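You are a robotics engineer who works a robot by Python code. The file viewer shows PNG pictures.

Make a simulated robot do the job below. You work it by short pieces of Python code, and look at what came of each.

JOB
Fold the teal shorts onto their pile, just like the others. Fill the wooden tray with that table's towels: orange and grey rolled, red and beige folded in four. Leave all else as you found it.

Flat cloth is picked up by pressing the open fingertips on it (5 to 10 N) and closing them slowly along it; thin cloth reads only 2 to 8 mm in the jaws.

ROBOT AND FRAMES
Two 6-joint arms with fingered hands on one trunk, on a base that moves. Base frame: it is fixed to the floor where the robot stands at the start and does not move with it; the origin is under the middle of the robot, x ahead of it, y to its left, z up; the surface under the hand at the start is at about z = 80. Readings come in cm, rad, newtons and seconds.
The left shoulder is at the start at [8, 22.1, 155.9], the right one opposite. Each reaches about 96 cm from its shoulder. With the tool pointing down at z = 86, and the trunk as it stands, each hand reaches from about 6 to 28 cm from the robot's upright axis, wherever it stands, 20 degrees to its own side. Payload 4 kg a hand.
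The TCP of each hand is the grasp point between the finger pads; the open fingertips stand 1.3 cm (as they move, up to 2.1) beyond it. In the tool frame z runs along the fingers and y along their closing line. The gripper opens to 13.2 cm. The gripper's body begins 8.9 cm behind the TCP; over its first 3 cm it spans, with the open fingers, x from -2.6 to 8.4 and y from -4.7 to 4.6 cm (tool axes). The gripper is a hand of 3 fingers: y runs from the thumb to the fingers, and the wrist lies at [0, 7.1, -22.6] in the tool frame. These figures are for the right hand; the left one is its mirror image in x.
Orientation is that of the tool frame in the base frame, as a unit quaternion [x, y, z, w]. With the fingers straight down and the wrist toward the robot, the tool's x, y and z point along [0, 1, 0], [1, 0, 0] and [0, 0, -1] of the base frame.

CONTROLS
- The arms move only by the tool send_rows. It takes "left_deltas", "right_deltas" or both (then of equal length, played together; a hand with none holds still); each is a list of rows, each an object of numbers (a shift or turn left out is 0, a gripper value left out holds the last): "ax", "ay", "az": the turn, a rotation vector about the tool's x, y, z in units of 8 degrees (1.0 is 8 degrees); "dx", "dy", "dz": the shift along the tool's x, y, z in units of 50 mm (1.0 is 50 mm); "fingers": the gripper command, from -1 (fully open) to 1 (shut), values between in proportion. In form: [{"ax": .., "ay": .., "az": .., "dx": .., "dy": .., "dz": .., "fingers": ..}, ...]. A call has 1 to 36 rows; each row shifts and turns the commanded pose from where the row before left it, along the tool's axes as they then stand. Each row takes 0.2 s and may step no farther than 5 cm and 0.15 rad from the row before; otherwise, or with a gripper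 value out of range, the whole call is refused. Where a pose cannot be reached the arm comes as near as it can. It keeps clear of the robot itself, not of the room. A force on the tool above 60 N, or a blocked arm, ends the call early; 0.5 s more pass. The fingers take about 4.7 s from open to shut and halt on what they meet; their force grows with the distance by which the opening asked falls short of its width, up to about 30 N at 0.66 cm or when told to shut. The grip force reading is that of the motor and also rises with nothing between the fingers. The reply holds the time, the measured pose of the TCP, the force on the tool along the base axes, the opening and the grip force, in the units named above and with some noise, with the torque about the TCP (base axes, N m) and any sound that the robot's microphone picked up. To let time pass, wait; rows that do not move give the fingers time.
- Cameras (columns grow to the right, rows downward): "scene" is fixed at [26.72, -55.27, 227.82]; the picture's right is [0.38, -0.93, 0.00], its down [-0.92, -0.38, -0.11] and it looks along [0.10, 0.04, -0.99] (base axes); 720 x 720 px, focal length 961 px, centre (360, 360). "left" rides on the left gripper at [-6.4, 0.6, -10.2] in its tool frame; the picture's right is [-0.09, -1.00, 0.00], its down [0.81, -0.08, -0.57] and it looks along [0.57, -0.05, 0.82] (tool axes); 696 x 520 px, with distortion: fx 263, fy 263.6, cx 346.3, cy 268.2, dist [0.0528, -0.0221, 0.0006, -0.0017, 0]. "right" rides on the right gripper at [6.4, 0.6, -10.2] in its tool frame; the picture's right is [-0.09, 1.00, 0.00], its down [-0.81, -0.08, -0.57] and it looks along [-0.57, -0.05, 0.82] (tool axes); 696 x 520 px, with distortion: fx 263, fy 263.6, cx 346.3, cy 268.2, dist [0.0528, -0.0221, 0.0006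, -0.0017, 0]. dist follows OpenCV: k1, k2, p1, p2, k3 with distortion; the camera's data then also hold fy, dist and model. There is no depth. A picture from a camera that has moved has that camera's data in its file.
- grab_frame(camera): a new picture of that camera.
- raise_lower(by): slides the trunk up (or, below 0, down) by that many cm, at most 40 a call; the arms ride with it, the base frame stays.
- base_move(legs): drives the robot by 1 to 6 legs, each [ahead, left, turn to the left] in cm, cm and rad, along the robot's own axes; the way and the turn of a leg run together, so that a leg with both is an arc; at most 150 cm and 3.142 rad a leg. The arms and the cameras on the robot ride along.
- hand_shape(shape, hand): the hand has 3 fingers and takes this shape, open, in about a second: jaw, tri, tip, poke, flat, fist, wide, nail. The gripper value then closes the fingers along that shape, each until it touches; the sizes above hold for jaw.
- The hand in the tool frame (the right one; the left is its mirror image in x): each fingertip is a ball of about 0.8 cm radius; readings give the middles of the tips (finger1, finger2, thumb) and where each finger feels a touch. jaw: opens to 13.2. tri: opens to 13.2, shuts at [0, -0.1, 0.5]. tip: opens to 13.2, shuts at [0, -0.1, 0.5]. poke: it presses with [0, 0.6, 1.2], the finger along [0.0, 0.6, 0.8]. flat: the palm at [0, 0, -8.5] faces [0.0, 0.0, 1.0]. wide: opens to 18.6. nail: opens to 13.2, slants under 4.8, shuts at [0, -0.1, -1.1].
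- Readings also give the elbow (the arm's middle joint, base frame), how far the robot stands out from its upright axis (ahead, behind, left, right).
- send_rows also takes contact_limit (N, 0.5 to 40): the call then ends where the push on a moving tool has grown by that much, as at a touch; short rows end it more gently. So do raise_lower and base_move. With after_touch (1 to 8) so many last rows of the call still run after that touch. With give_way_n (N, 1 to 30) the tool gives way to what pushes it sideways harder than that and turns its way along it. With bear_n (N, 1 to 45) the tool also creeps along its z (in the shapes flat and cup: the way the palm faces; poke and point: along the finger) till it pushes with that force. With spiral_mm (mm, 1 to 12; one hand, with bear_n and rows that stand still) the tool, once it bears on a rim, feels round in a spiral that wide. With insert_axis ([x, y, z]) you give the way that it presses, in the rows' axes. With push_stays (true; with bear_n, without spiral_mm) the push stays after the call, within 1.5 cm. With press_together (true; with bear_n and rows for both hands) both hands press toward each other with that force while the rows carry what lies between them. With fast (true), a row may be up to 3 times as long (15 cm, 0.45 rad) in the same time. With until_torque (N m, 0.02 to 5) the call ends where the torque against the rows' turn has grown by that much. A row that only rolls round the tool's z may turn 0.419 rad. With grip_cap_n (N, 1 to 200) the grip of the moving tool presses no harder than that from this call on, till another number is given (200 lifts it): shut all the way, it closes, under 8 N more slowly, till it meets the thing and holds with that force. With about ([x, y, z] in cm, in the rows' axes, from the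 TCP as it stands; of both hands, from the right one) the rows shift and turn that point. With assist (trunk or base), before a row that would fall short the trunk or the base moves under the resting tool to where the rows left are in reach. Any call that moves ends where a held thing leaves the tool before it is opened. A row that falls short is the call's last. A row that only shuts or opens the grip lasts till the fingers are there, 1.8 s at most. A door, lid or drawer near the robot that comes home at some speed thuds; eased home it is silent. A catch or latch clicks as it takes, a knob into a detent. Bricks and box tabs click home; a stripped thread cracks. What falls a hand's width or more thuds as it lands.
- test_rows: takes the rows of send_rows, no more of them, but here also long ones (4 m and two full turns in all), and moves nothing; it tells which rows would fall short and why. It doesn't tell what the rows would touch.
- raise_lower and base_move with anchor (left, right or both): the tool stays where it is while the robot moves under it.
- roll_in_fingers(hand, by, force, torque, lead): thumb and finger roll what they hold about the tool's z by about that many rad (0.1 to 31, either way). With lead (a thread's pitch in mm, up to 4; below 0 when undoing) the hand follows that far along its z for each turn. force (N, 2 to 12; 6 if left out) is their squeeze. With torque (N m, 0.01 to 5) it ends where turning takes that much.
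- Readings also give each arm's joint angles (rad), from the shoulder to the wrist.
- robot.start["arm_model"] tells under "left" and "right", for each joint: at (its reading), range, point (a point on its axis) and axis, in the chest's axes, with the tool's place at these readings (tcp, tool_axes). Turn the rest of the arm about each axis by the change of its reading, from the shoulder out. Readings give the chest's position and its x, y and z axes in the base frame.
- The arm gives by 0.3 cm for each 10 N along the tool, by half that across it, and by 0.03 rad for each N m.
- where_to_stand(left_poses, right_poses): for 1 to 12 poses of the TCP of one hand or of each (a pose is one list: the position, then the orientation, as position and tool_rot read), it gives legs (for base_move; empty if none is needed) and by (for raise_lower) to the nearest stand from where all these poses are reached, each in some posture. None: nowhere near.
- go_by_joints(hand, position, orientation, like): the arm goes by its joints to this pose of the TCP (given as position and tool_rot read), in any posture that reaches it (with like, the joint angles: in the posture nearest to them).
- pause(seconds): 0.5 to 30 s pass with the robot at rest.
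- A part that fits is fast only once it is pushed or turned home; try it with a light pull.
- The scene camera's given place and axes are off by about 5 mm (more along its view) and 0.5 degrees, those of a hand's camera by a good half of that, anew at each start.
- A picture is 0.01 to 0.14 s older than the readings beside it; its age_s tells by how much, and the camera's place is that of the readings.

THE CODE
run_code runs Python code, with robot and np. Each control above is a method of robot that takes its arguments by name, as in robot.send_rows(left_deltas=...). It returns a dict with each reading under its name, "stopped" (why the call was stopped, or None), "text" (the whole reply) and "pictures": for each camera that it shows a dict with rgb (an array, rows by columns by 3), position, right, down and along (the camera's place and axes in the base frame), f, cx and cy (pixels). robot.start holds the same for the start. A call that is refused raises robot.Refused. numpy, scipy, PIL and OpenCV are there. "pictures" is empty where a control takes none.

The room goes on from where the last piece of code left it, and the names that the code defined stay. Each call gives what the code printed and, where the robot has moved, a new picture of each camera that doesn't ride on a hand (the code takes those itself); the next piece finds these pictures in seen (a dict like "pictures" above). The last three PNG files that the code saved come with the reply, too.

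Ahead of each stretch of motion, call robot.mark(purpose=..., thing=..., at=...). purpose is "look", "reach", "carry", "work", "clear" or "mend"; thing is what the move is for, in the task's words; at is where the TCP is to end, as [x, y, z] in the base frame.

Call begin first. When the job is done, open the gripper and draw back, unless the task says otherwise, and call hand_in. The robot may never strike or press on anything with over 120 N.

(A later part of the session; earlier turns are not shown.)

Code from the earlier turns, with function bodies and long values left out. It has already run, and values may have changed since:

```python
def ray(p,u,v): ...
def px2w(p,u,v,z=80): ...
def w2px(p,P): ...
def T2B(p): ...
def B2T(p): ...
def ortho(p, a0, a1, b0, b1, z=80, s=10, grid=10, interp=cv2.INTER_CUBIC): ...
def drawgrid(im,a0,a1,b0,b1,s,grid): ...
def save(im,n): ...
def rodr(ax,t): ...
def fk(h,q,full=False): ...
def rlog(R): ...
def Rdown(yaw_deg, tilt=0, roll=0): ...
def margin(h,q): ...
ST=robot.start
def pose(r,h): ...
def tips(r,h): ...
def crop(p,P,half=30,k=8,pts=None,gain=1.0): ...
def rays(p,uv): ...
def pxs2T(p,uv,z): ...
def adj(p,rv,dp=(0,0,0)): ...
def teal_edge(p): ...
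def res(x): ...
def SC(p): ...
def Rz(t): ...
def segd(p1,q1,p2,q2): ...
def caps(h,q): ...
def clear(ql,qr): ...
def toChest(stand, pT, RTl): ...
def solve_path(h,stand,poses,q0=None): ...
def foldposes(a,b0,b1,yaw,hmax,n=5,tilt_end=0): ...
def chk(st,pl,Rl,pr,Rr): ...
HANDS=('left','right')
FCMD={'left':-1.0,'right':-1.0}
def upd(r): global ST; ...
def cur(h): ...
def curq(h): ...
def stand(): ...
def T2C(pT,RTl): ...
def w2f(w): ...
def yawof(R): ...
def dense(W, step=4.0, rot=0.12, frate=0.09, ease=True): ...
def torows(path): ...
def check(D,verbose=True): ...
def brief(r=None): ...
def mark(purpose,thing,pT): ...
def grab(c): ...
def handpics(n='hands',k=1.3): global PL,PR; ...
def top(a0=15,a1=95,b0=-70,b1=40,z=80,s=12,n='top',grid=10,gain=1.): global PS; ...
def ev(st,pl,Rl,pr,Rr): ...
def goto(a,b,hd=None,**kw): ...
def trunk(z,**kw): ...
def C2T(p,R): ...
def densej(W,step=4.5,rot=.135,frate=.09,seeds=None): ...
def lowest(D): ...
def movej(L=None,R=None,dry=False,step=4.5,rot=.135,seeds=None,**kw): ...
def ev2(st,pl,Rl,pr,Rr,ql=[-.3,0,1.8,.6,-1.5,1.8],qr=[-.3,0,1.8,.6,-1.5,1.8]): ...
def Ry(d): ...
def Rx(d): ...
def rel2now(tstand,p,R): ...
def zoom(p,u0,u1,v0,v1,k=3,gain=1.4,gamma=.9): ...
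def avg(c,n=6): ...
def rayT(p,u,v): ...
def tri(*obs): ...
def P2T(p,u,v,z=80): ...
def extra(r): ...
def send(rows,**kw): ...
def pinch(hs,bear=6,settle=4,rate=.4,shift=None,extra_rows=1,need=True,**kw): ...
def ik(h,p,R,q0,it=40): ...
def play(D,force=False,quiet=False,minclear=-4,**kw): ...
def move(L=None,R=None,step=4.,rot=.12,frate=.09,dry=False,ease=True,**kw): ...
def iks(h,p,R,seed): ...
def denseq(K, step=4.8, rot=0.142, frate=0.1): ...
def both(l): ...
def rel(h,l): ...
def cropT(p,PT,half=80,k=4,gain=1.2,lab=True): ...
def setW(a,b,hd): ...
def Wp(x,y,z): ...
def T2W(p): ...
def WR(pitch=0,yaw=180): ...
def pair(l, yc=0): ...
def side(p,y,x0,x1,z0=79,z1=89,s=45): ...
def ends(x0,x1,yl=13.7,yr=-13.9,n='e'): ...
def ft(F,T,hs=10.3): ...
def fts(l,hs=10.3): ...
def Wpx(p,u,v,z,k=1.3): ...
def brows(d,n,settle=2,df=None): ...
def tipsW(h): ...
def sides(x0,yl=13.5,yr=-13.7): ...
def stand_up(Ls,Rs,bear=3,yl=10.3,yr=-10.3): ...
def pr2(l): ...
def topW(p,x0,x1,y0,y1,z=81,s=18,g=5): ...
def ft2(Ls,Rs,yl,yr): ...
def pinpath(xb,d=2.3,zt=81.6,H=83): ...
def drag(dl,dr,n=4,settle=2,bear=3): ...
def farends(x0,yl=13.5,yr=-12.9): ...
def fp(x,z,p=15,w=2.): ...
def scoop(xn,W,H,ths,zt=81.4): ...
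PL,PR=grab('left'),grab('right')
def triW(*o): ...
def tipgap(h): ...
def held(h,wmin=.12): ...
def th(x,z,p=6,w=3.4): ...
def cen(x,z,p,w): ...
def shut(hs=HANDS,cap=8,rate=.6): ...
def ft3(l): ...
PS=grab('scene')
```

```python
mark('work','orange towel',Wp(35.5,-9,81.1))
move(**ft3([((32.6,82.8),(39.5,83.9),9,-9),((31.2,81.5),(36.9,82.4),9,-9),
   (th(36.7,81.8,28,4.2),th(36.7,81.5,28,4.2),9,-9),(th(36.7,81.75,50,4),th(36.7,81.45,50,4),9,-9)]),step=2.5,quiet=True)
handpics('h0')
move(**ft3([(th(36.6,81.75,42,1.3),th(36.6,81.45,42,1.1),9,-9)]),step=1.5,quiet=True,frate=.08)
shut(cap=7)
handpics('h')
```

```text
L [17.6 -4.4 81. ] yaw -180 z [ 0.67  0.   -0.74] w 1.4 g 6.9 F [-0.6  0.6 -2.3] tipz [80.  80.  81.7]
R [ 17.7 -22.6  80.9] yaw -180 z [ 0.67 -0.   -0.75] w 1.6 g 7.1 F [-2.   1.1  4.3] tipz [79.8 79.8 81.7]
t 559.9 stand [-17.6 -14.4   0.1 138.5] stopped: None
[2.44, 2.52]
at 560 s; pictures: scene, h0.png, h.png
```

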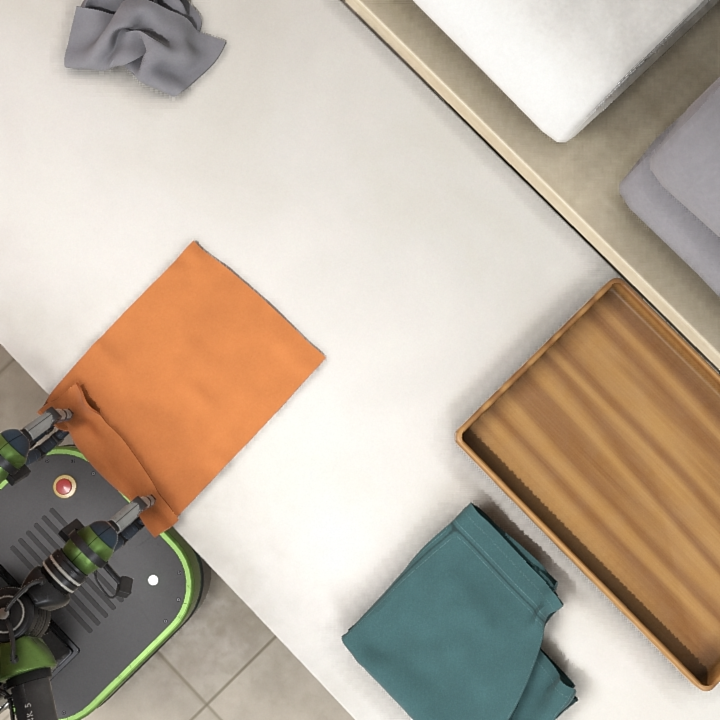

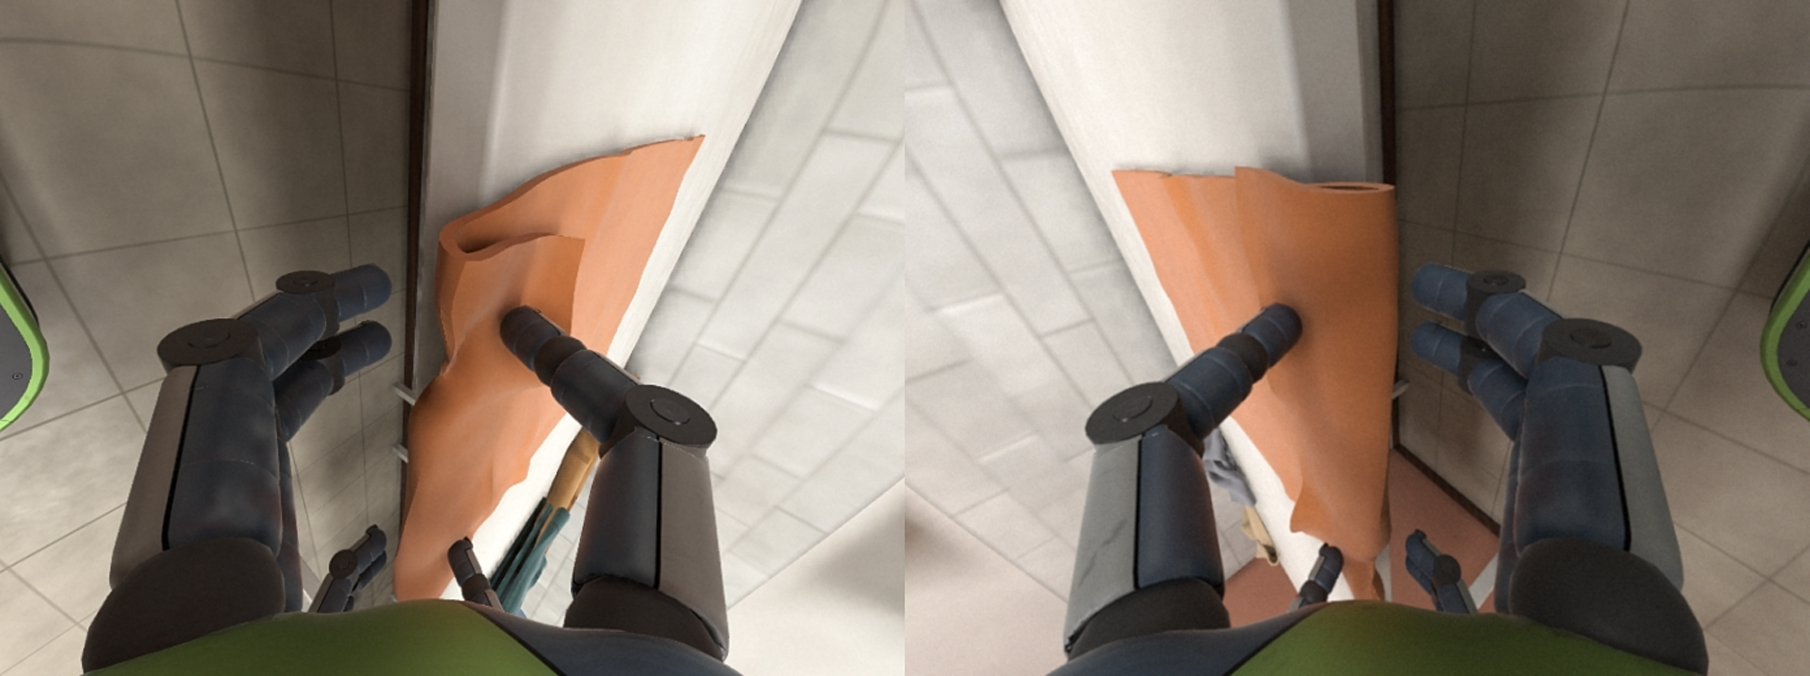

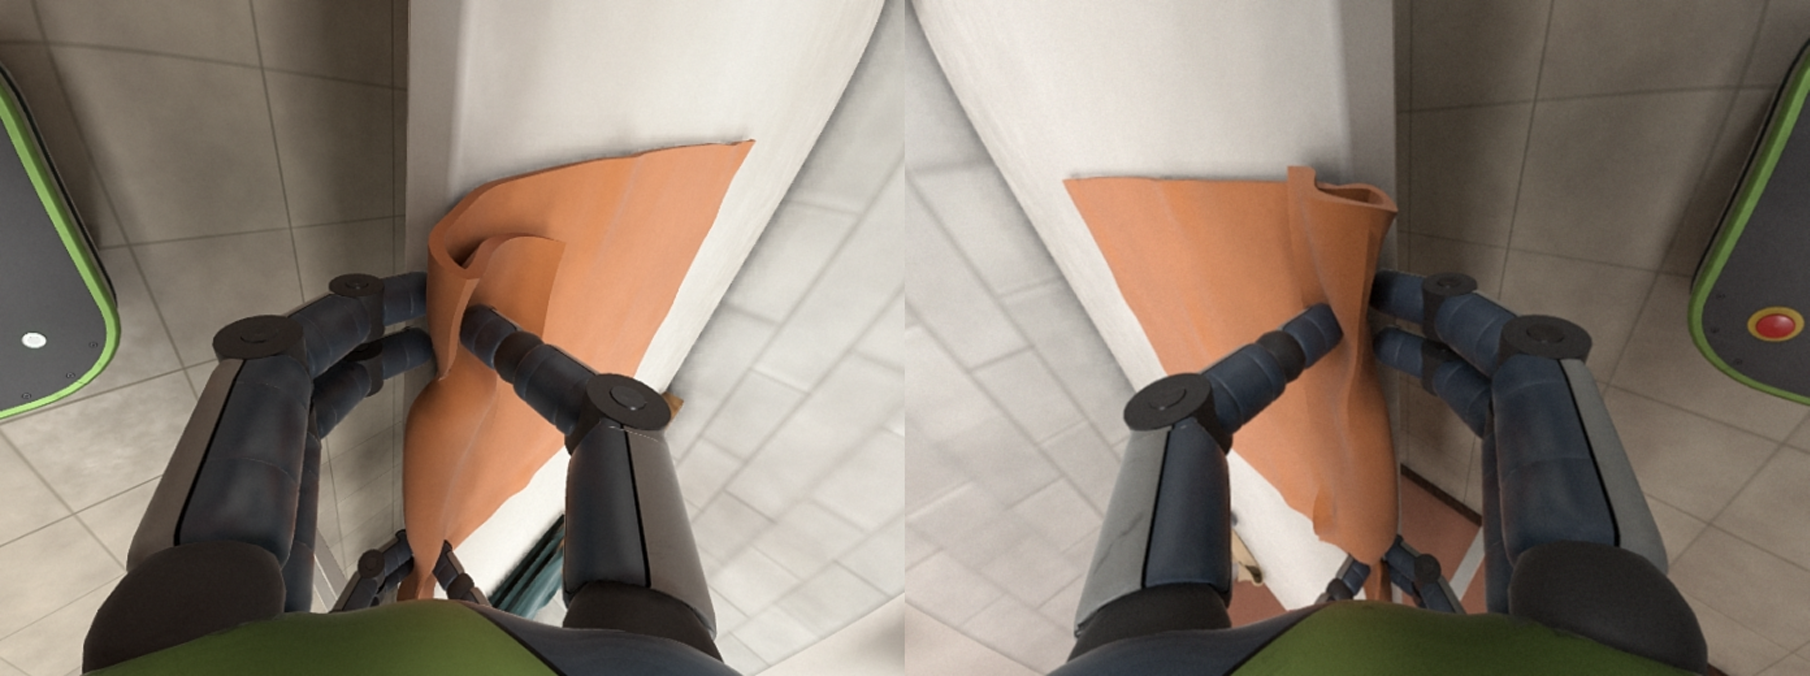

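```python
mark('work','orange towel',Wp(42.2,-9.1,83.4))
move(**pr2([(35.3,35.4,83.3,20,9.05,-9.05),(36.3,36.8,85.8,-15,9.1,-9.1),(38.9,39.7,85.6,-42,9.15,-9.1),(41.2,42.3,83.4,-58,9.15,-9.1)]),step=2.5)
handpics('h'); PS=grab('scene'); save(np.vstack([np.hstack([topW(p,32,48,-16,16,81.5,14,2) for p in (PS,PL,PR)])[:,:1344],np.hstack([side(PL,13.2,34,49),side(PR,-13,34,49)])[:,:1344]]),'t')
```

```text
17 rows {'left': 'err 0.01@5 marg 0.10 jump 0.25 zlink 93 q [-0.24, 0.34, 1.25, 0.08, -1.9, -2.89]', 'right': 'err 0.01@5 marg 0.12 jump 0.22 zlink 93 q [-0.27, 0.38, 1.18, 0.09, -1.87, -2.85]'} clear 5.1@3
L [23.7 -4.4 83.3] yaw 180 z [-0.85  0.   -0.53] w 1.33 g 6.9 F [-0.3 -0.   1.3] tipz [84.  84.1 82.3]
R [ 24.8 -22.6  83.3] yaw 180 z [-0.85  0.   -0.53] w 1.01 g 6.8 F [ 0.9 -2.8 -0.4] tipz [84.  84.1 82.3]
t 564.4 stand [-17.6 -14.4   0.1 138.5] stopped: None
at 564 s; pictures: scene, h.png, t.png
```

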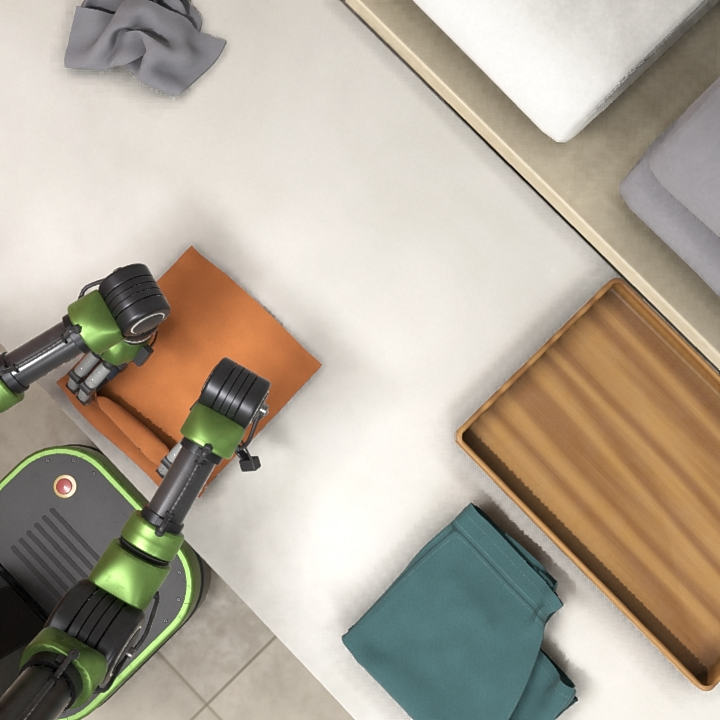

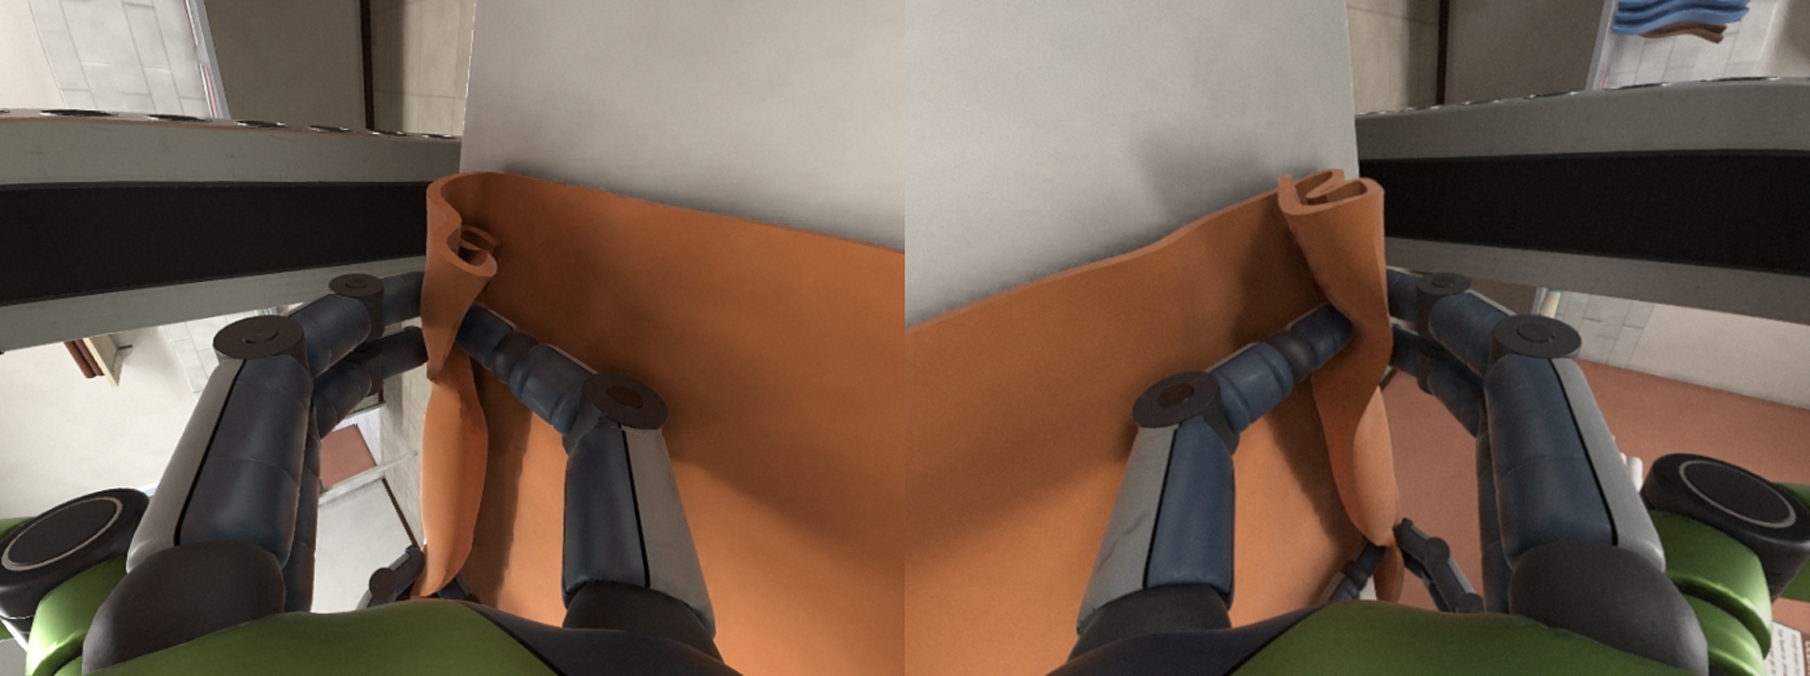

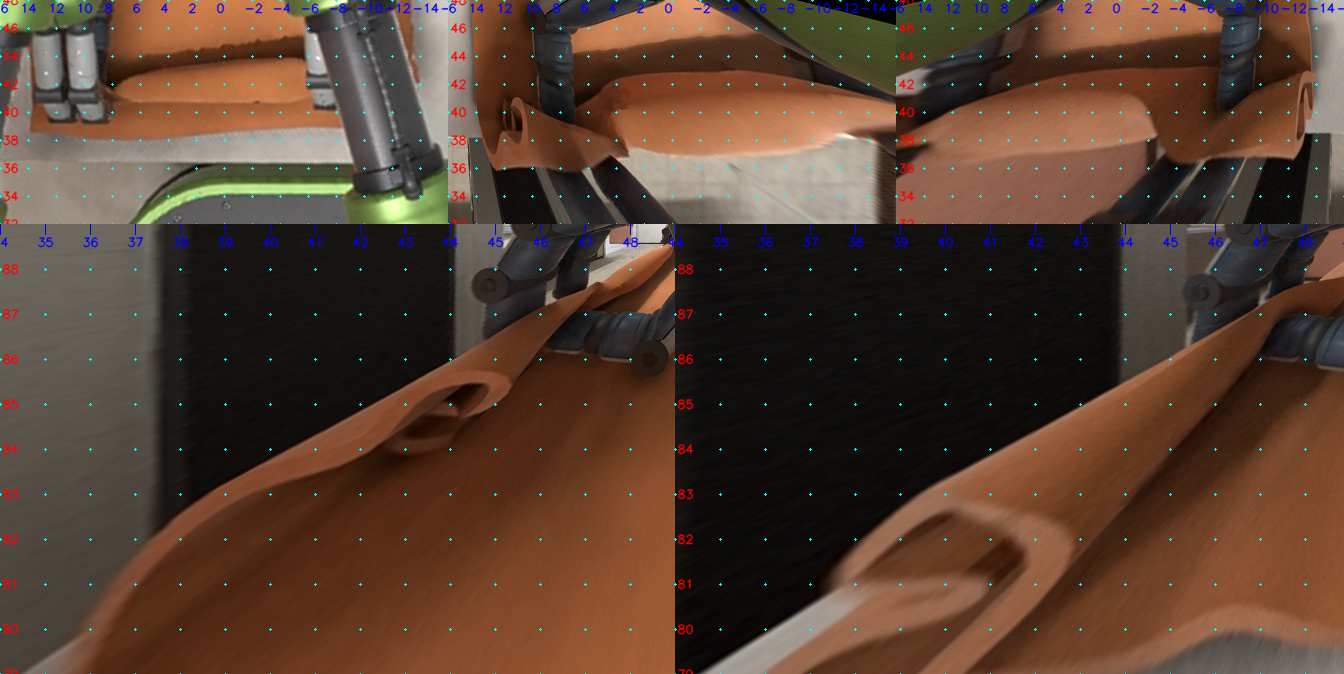

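```python
print(tipsW('left'),tipsW('right'))
mark('work','orange towel',Wp(44,-9.1,84.6))
move(**ft3([(((40.9,85.2),(42.8,82)),((42,85.2),(43.9,82)),9.15,-9.1),(((41.5,86.3),(44.8,81.8)),((42.6,86.3),(45.9,81.8)),9.15,-9.1),(((41.8,86.6),(46.6,82.6)),((42.9,86.6),(47.7,82.6)),9.15,-9.1)]),step=1.5,quiet=True)
handpics('h'); PS=grab('scene'); save(np.vstack([np.hstack([topW(p,32,48,-16,16,81.5,14,2) for p in (PS,PL,PR)])[:,:1344],np.hstack([side(PL,13.4,34,49),side(PR,-13.2,34,49)])[:,:1344]]),'t')
```

```text
[[40.4 10.3 84. ]
 [40.5  7.9 84.1]
 [41.8  9.1 82.3]] [[ 41.4 -10.3  84. ]
 [ 41.4  -7.9  84.1]
 [ 42.8  -9.   82.3]]
at 567 s; pictures: scene, h.png, t.png
```

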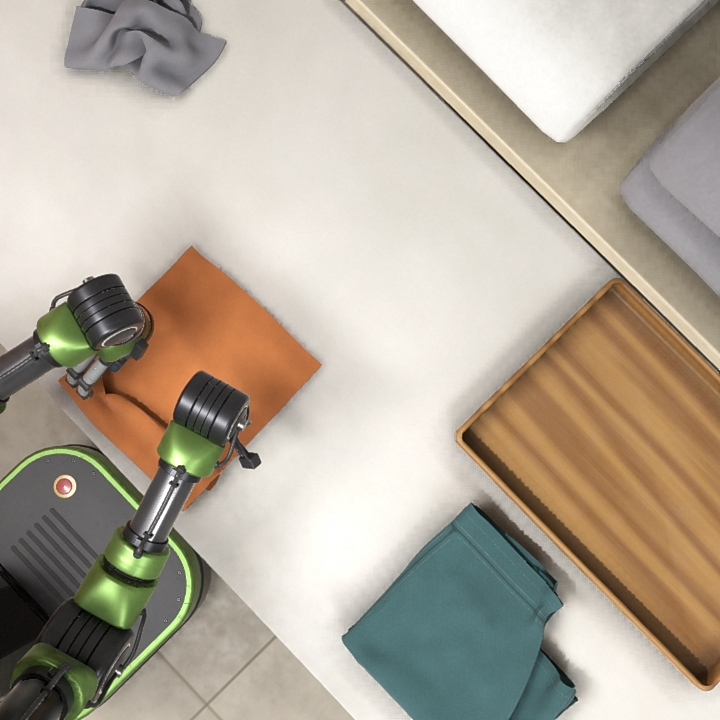

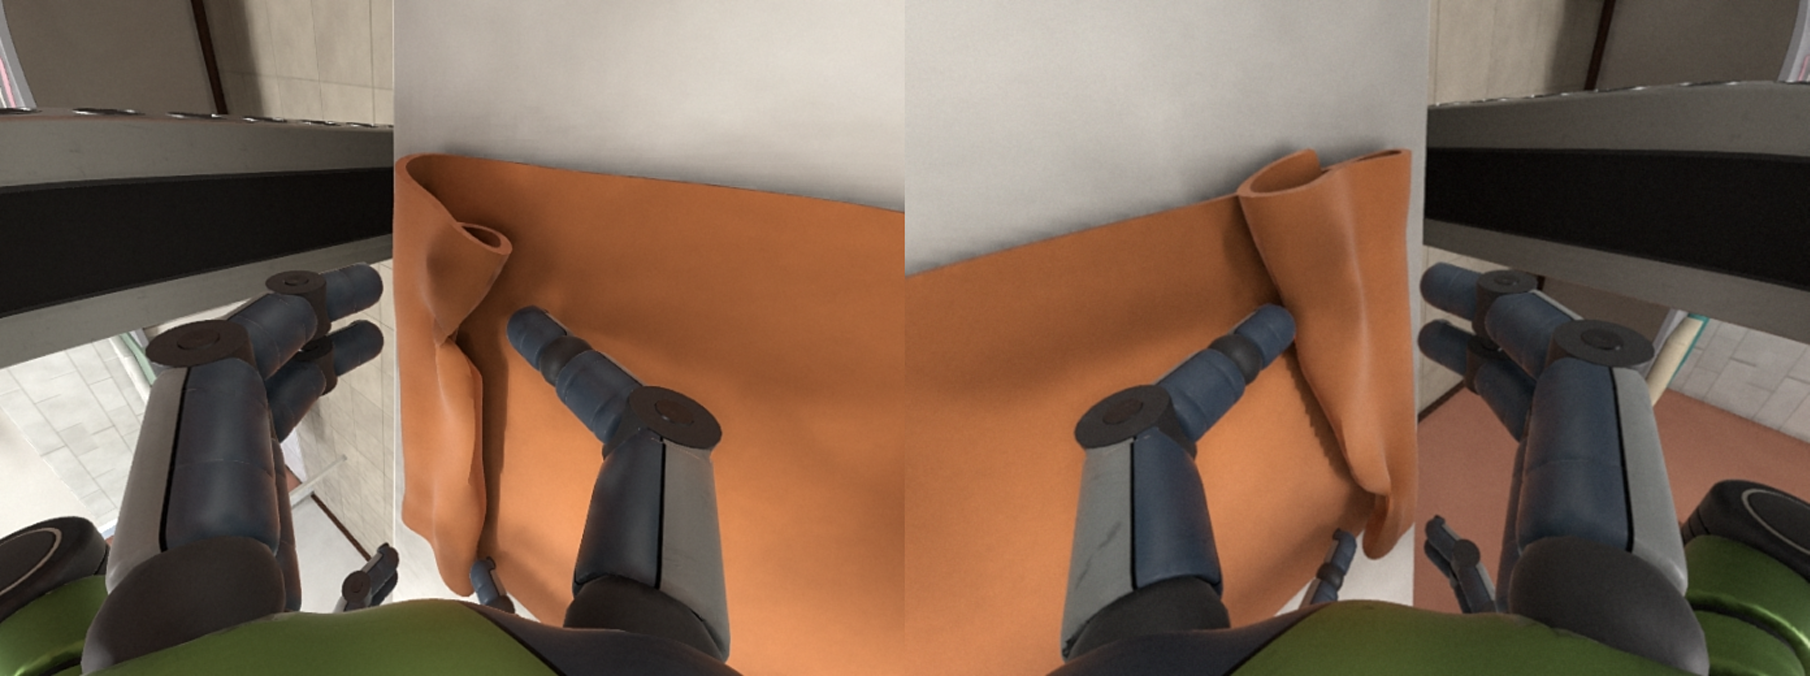

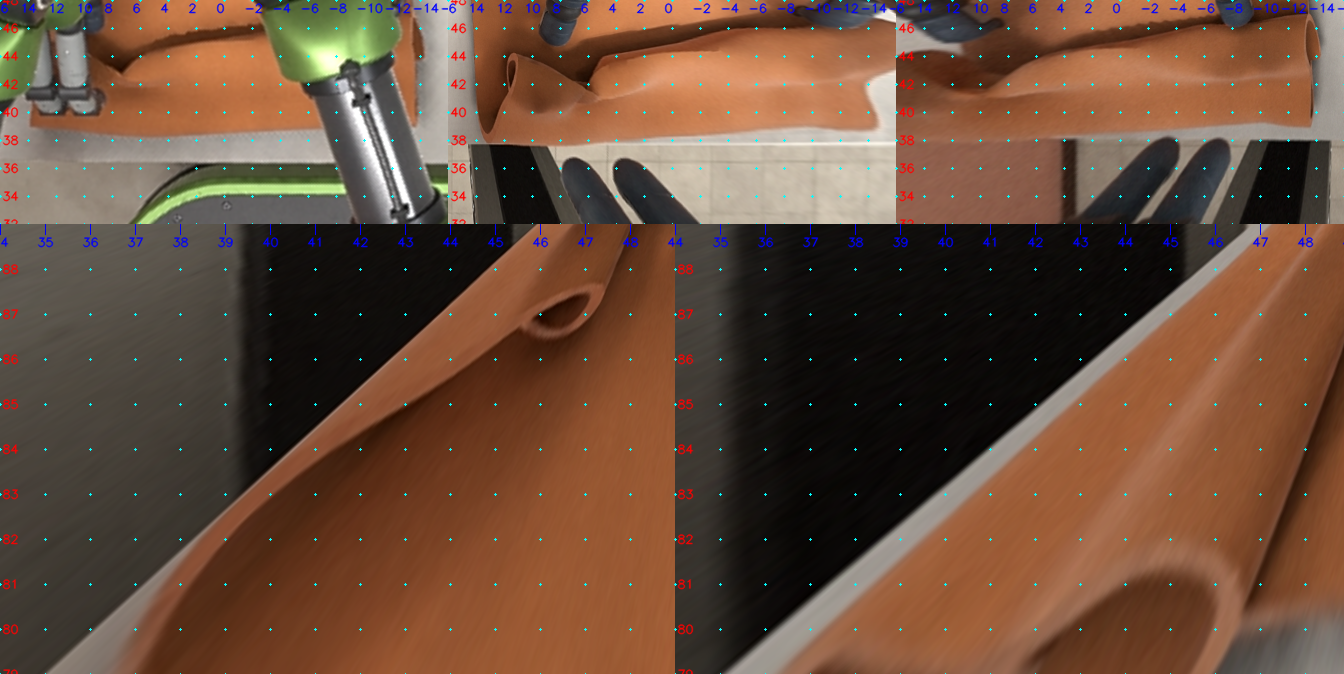

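```python
handpics('h',k=1.15)
PS=grab('scene'); save(topW(PS,30,75,-20,20,z=81,s=20),'top')
save(np.hstack([side(PL,13.5,35,50),side(PR,-13.5,35,50)]),'sd')
print(stand()); print(tipsW('left'),tipsW('right'))
```

```text
(np.float64(-17.61729115237046), np.float64(-14.408887967244711), 0.07316749572189443, 138.51)
[[41.7 10.4 86.6]
 [41.7  7.9 86.5]
 [46.6  9.1 82.5]] [[ 42.9 -10.3  86.7]
 [ 42.9  -7.9  86.6]
 [ 47.8  -9.1  82.7]]
at 567 s; pictures: h.png, top.png, sd.png
```

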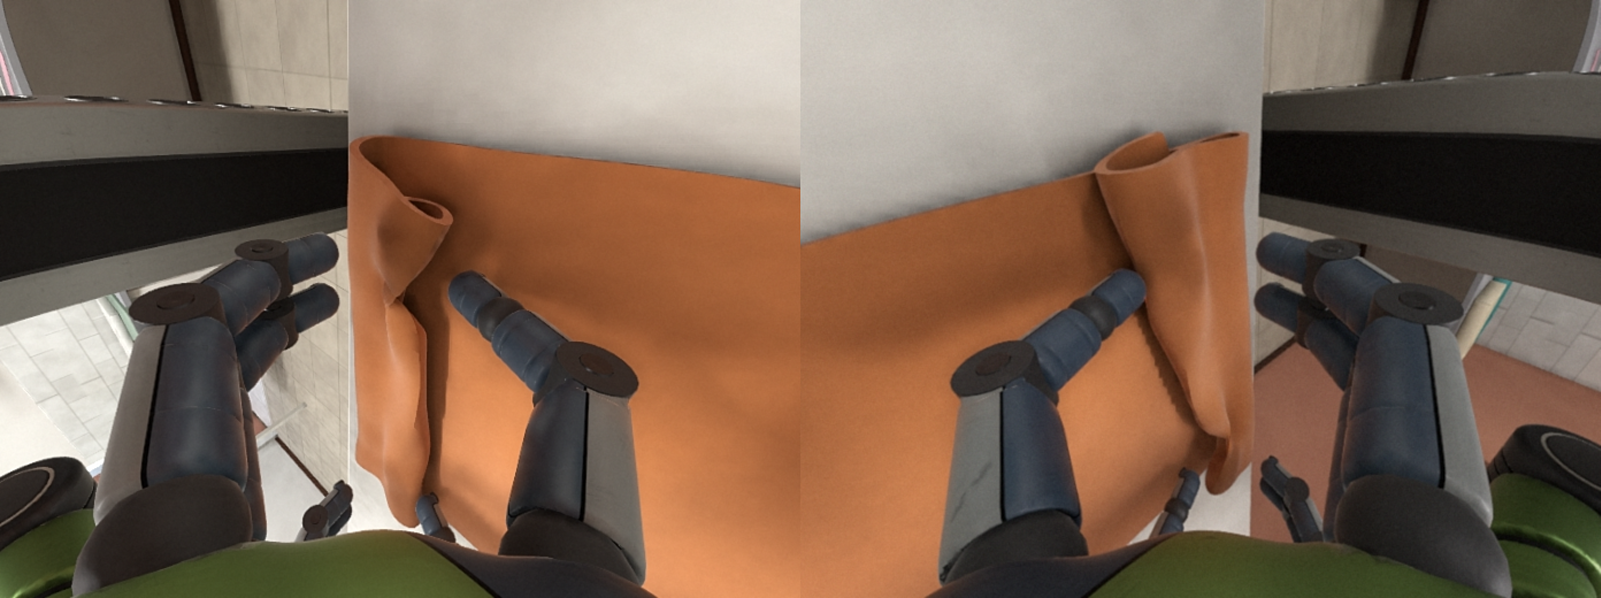

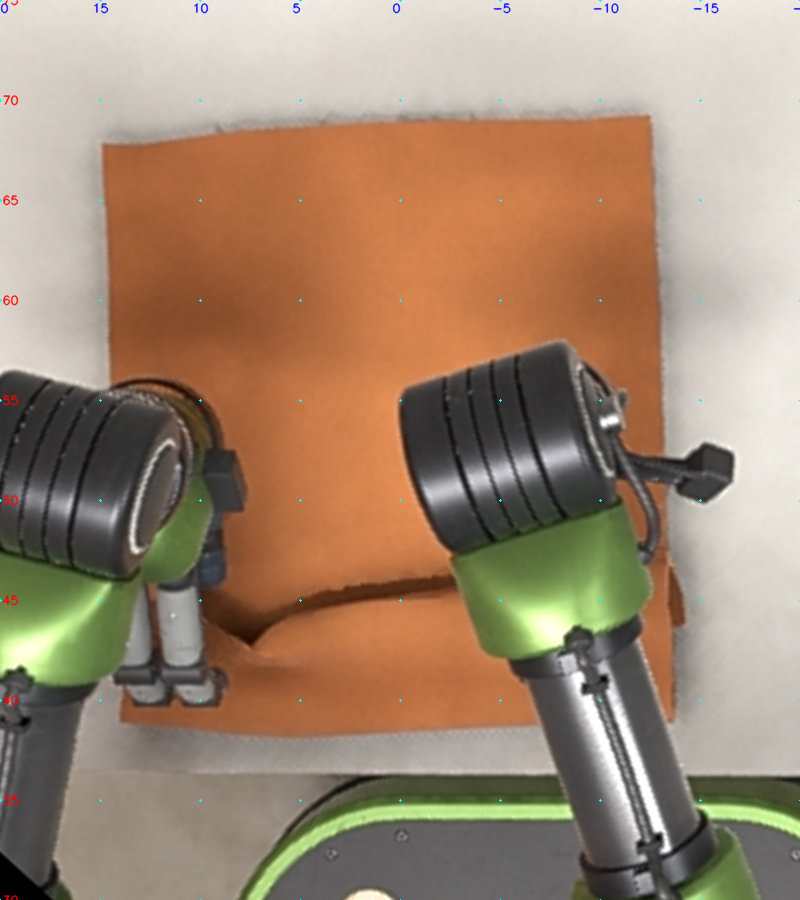

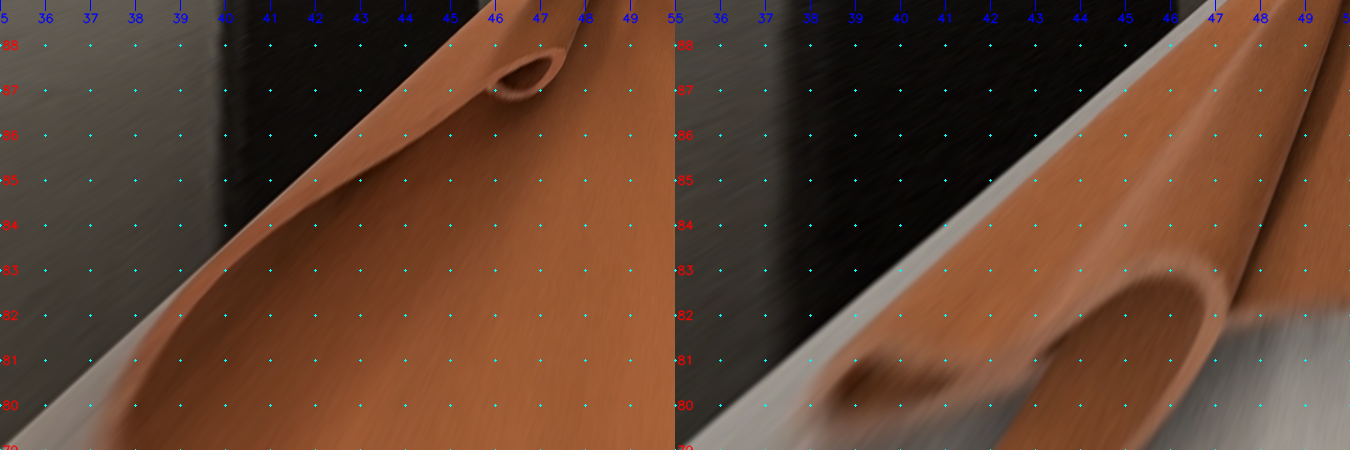

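```python
save(np.hstack([topW(p,33,51,-16,16,81.,16,2) for p in (PS,PL,PR)]),'t')
save(np.hstack([zoom(PL,280,440,100,320,4),zoom(PR,230,410,100,320,4)]),'z')
print(T2W(PL['position']),T2W(PR['position']))
```

```text
[48.51126144  2.2797099  93.08      ] [ 37.37126144 -26.5902901   93.14      ]
at 567 s; pictures: t.png, z.png
```

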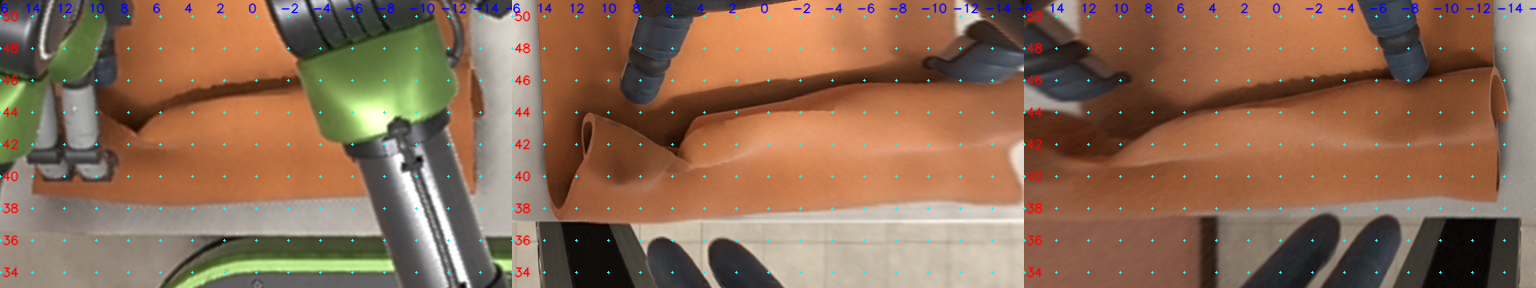

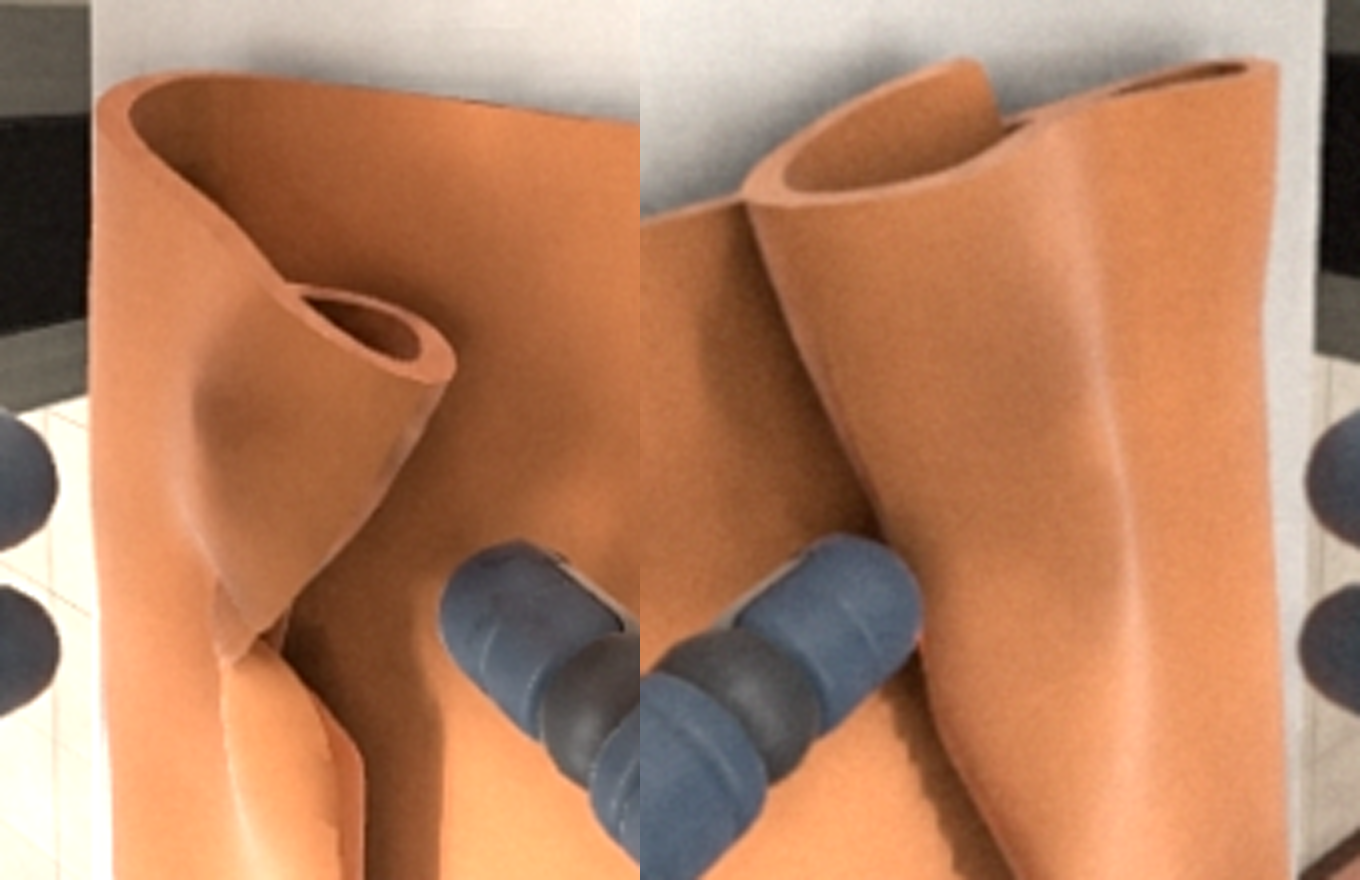

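```python
mark('work','orange towel',Wp(38,-9.5,81.9))
xl,xr=37.5,38.3
Ls=[((39.5,86.3),(44.5,84.6)),((36,84.2),(40.6,84.4)),((xl-1.9,81.3),(xl+2.4,81.75))]
Rs=[((40.5,86.3),(45.5,84.8)),((36.8,84.2),(41.4,84.4)),((xr-1.9,81.3),(xr+2.4,81.75))]
move(**ft2(Ls,Rs,10.2,-9.5),step=2.5,quiet=True)
print(tipsW('left'),tipsW('right'),ST['left_force'],ST['right_force'])
save(sides(33,13.5,-13.4),'e')
D=move(**pr2([(39.5,40,83.9,-25,10.1,-9.45),(43,43.3,85.6,-45,10.1,-9.55),(47.7,48,83.8,-60,10.0,-9.7)]),step=2.5,dry=True)
```

```text
Traceback (most recent call last):
  File "code158", line 6, in <module>
    print(tipsW('left'),tipsW('right'),ST['left_force'],ST['right_force'])
                                       ~~^^^^^^^^^^^^^^
KeyError: 'left_force'
at 570 s; pictures: scene
```

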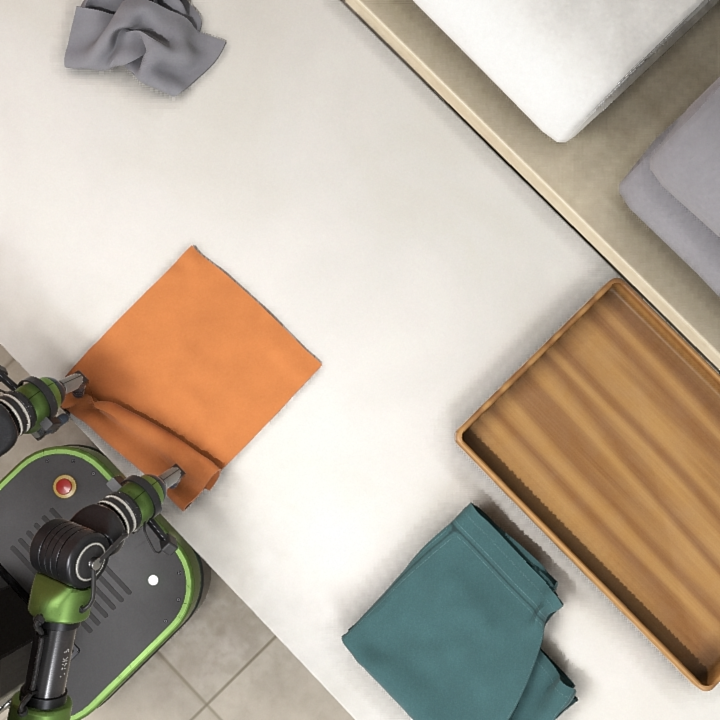

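```python
print(tipsW('left'),tipsW('right')); print([k for k in ST if 'force' in k])
save(sides(33,13.5,-13.4),'e')
D=move(**pr2([(39.5,40,83.9,-25,10.1,-9.45),(43,43.3,85.6,-45,10.1,-9.55),(47.7,48,83.8,-60,10.0,-9.7)]),step=2.5,dry=True)
```

```text
[[35.6 11.3 81.5]
 [35.6  9.  81.4]
 [39.9 10.2 82. ]] [[ 36.4 -10.7  81.2]
 [ 36.4  -8.2  81.2]
 [ 40.7  -9.5  81.7]]
['left_wrist_force', 'left_grip_force', 'right_wrist_force', 'right_grip_force']
12 rows {'left': 'err 0.01@10 marg 0.06 jump 0.24 zlink 101 q [-0.19, 0.57, 0.88, 0.07, -1.79, -2.94]', 'right': 'err 0.01@10 marg 0.10 jump 0.25 zlink 101 q [-0.24, 0.61, 0.82, 0.08, -1.76, -2.9]'} clear 6.6@6
every row is in reach
at 570 s; pictures: scene, h.png, e.png
```

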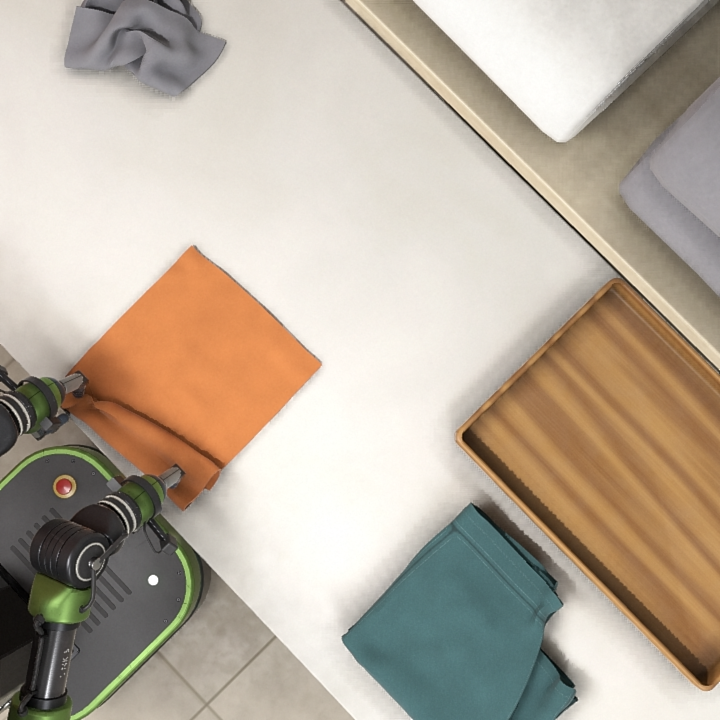

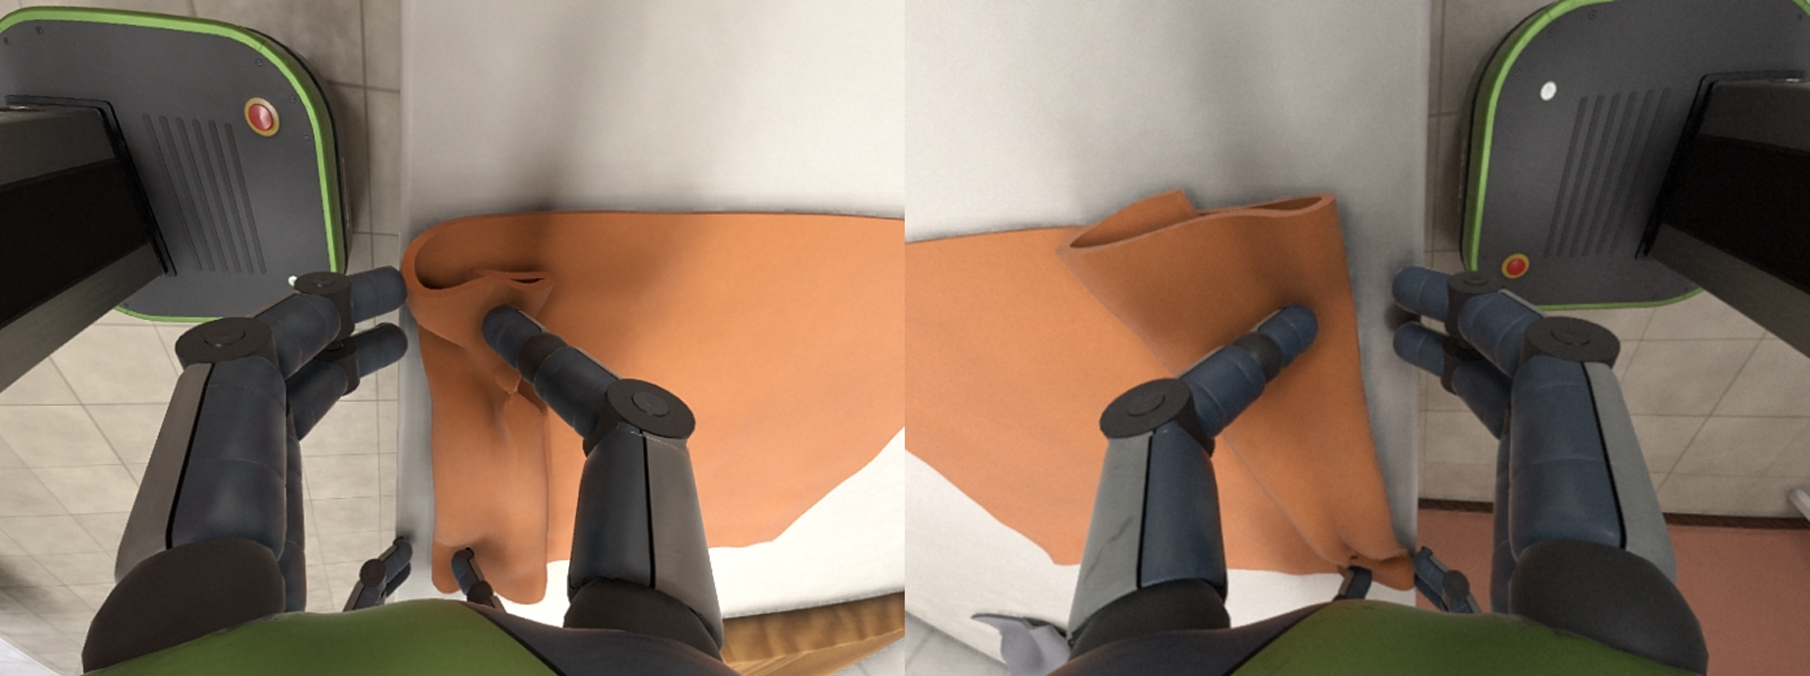

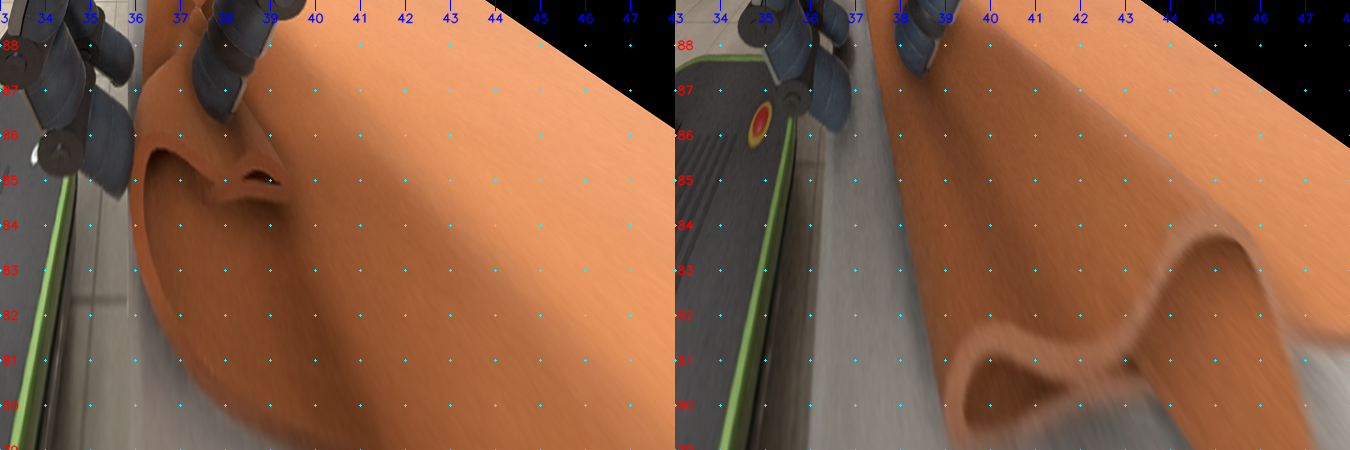

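```python
print(ST['left_wrist_force'],ST['right_wrist_force'])
def stand_up(Ls,Rs,bear=4,yl=10.3,yr=-10.3,settle=3,cap=10):
    Lp=[(Wp(x,yl,z),WR(p),max(w,0)) for x,z,p,_,w in (ft(F,T) for F,T in Ls)]
    Rp=[(Wp(x,yr,z),WR(p),max(w,0)) for x,z,p,_,w in (ft(F,T) for F,T in Rs)]
    D=dense({'left':Lp,'right':Rp},step=1.2,rot=.1,frate=.06)
    rows={h:[dict(fingers=FCMD[h])]*settle+torows(D[h])+[dict(fingers=1.)] for h in D}
    r=send(rows,bear_n=bear,grip_cap_n=cap); brief(r); extra(r); print([round(tipgap(h),2) for h in HANDS])
stand_up([((36.4,81.25),(39.9,82.0)),((37.5,81.7),(39.9,82.0)),((38.35,82.5),(39.9,82.0))],
         [((38.0,81.1),(40.7,81.7)),((38.7,81.55),(40.7,81.7)),((39.15,82.2),(40.7,81.7))],yl=10.2,yr=-9.5)
print(tipsW('left'),tipsW('right'))
save(sides(33,13.3,-13.2),'e')
```

```text
[0.2, -0.9, 4.1] [-0.4, 0.9, 1.7]
L [21.8 -3.3 82.2] yaw -180 z [-0.31  0.   -0.95] w 1.17 g 9.7 F [1.  0.3 6.3] tipz [82.2 82.2 82. ]
R [ 22.5 -23.   81.8] yaw -180 z [-0.3  -0.   -0.95] w 0.35 g 9.9 F [ 1.1 -0.2  3.5] tipz [81.6 81.7 81.6]
t 574.5 stand [-17.6 -14.4   0.1 138.5] stopped: None
[1.89, 1.16]
[[38.1 11.3 82.2]
 [37.9  9.  82.2]
 [39.9 10.1 82. ]] [[ 39.1 -10.7  81.6]
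 [ 39.6  -8.3  81.7]
 [ 40.5  -9.4  81.6]]
at 575 s; pictures: scene, h.png, e.png
```

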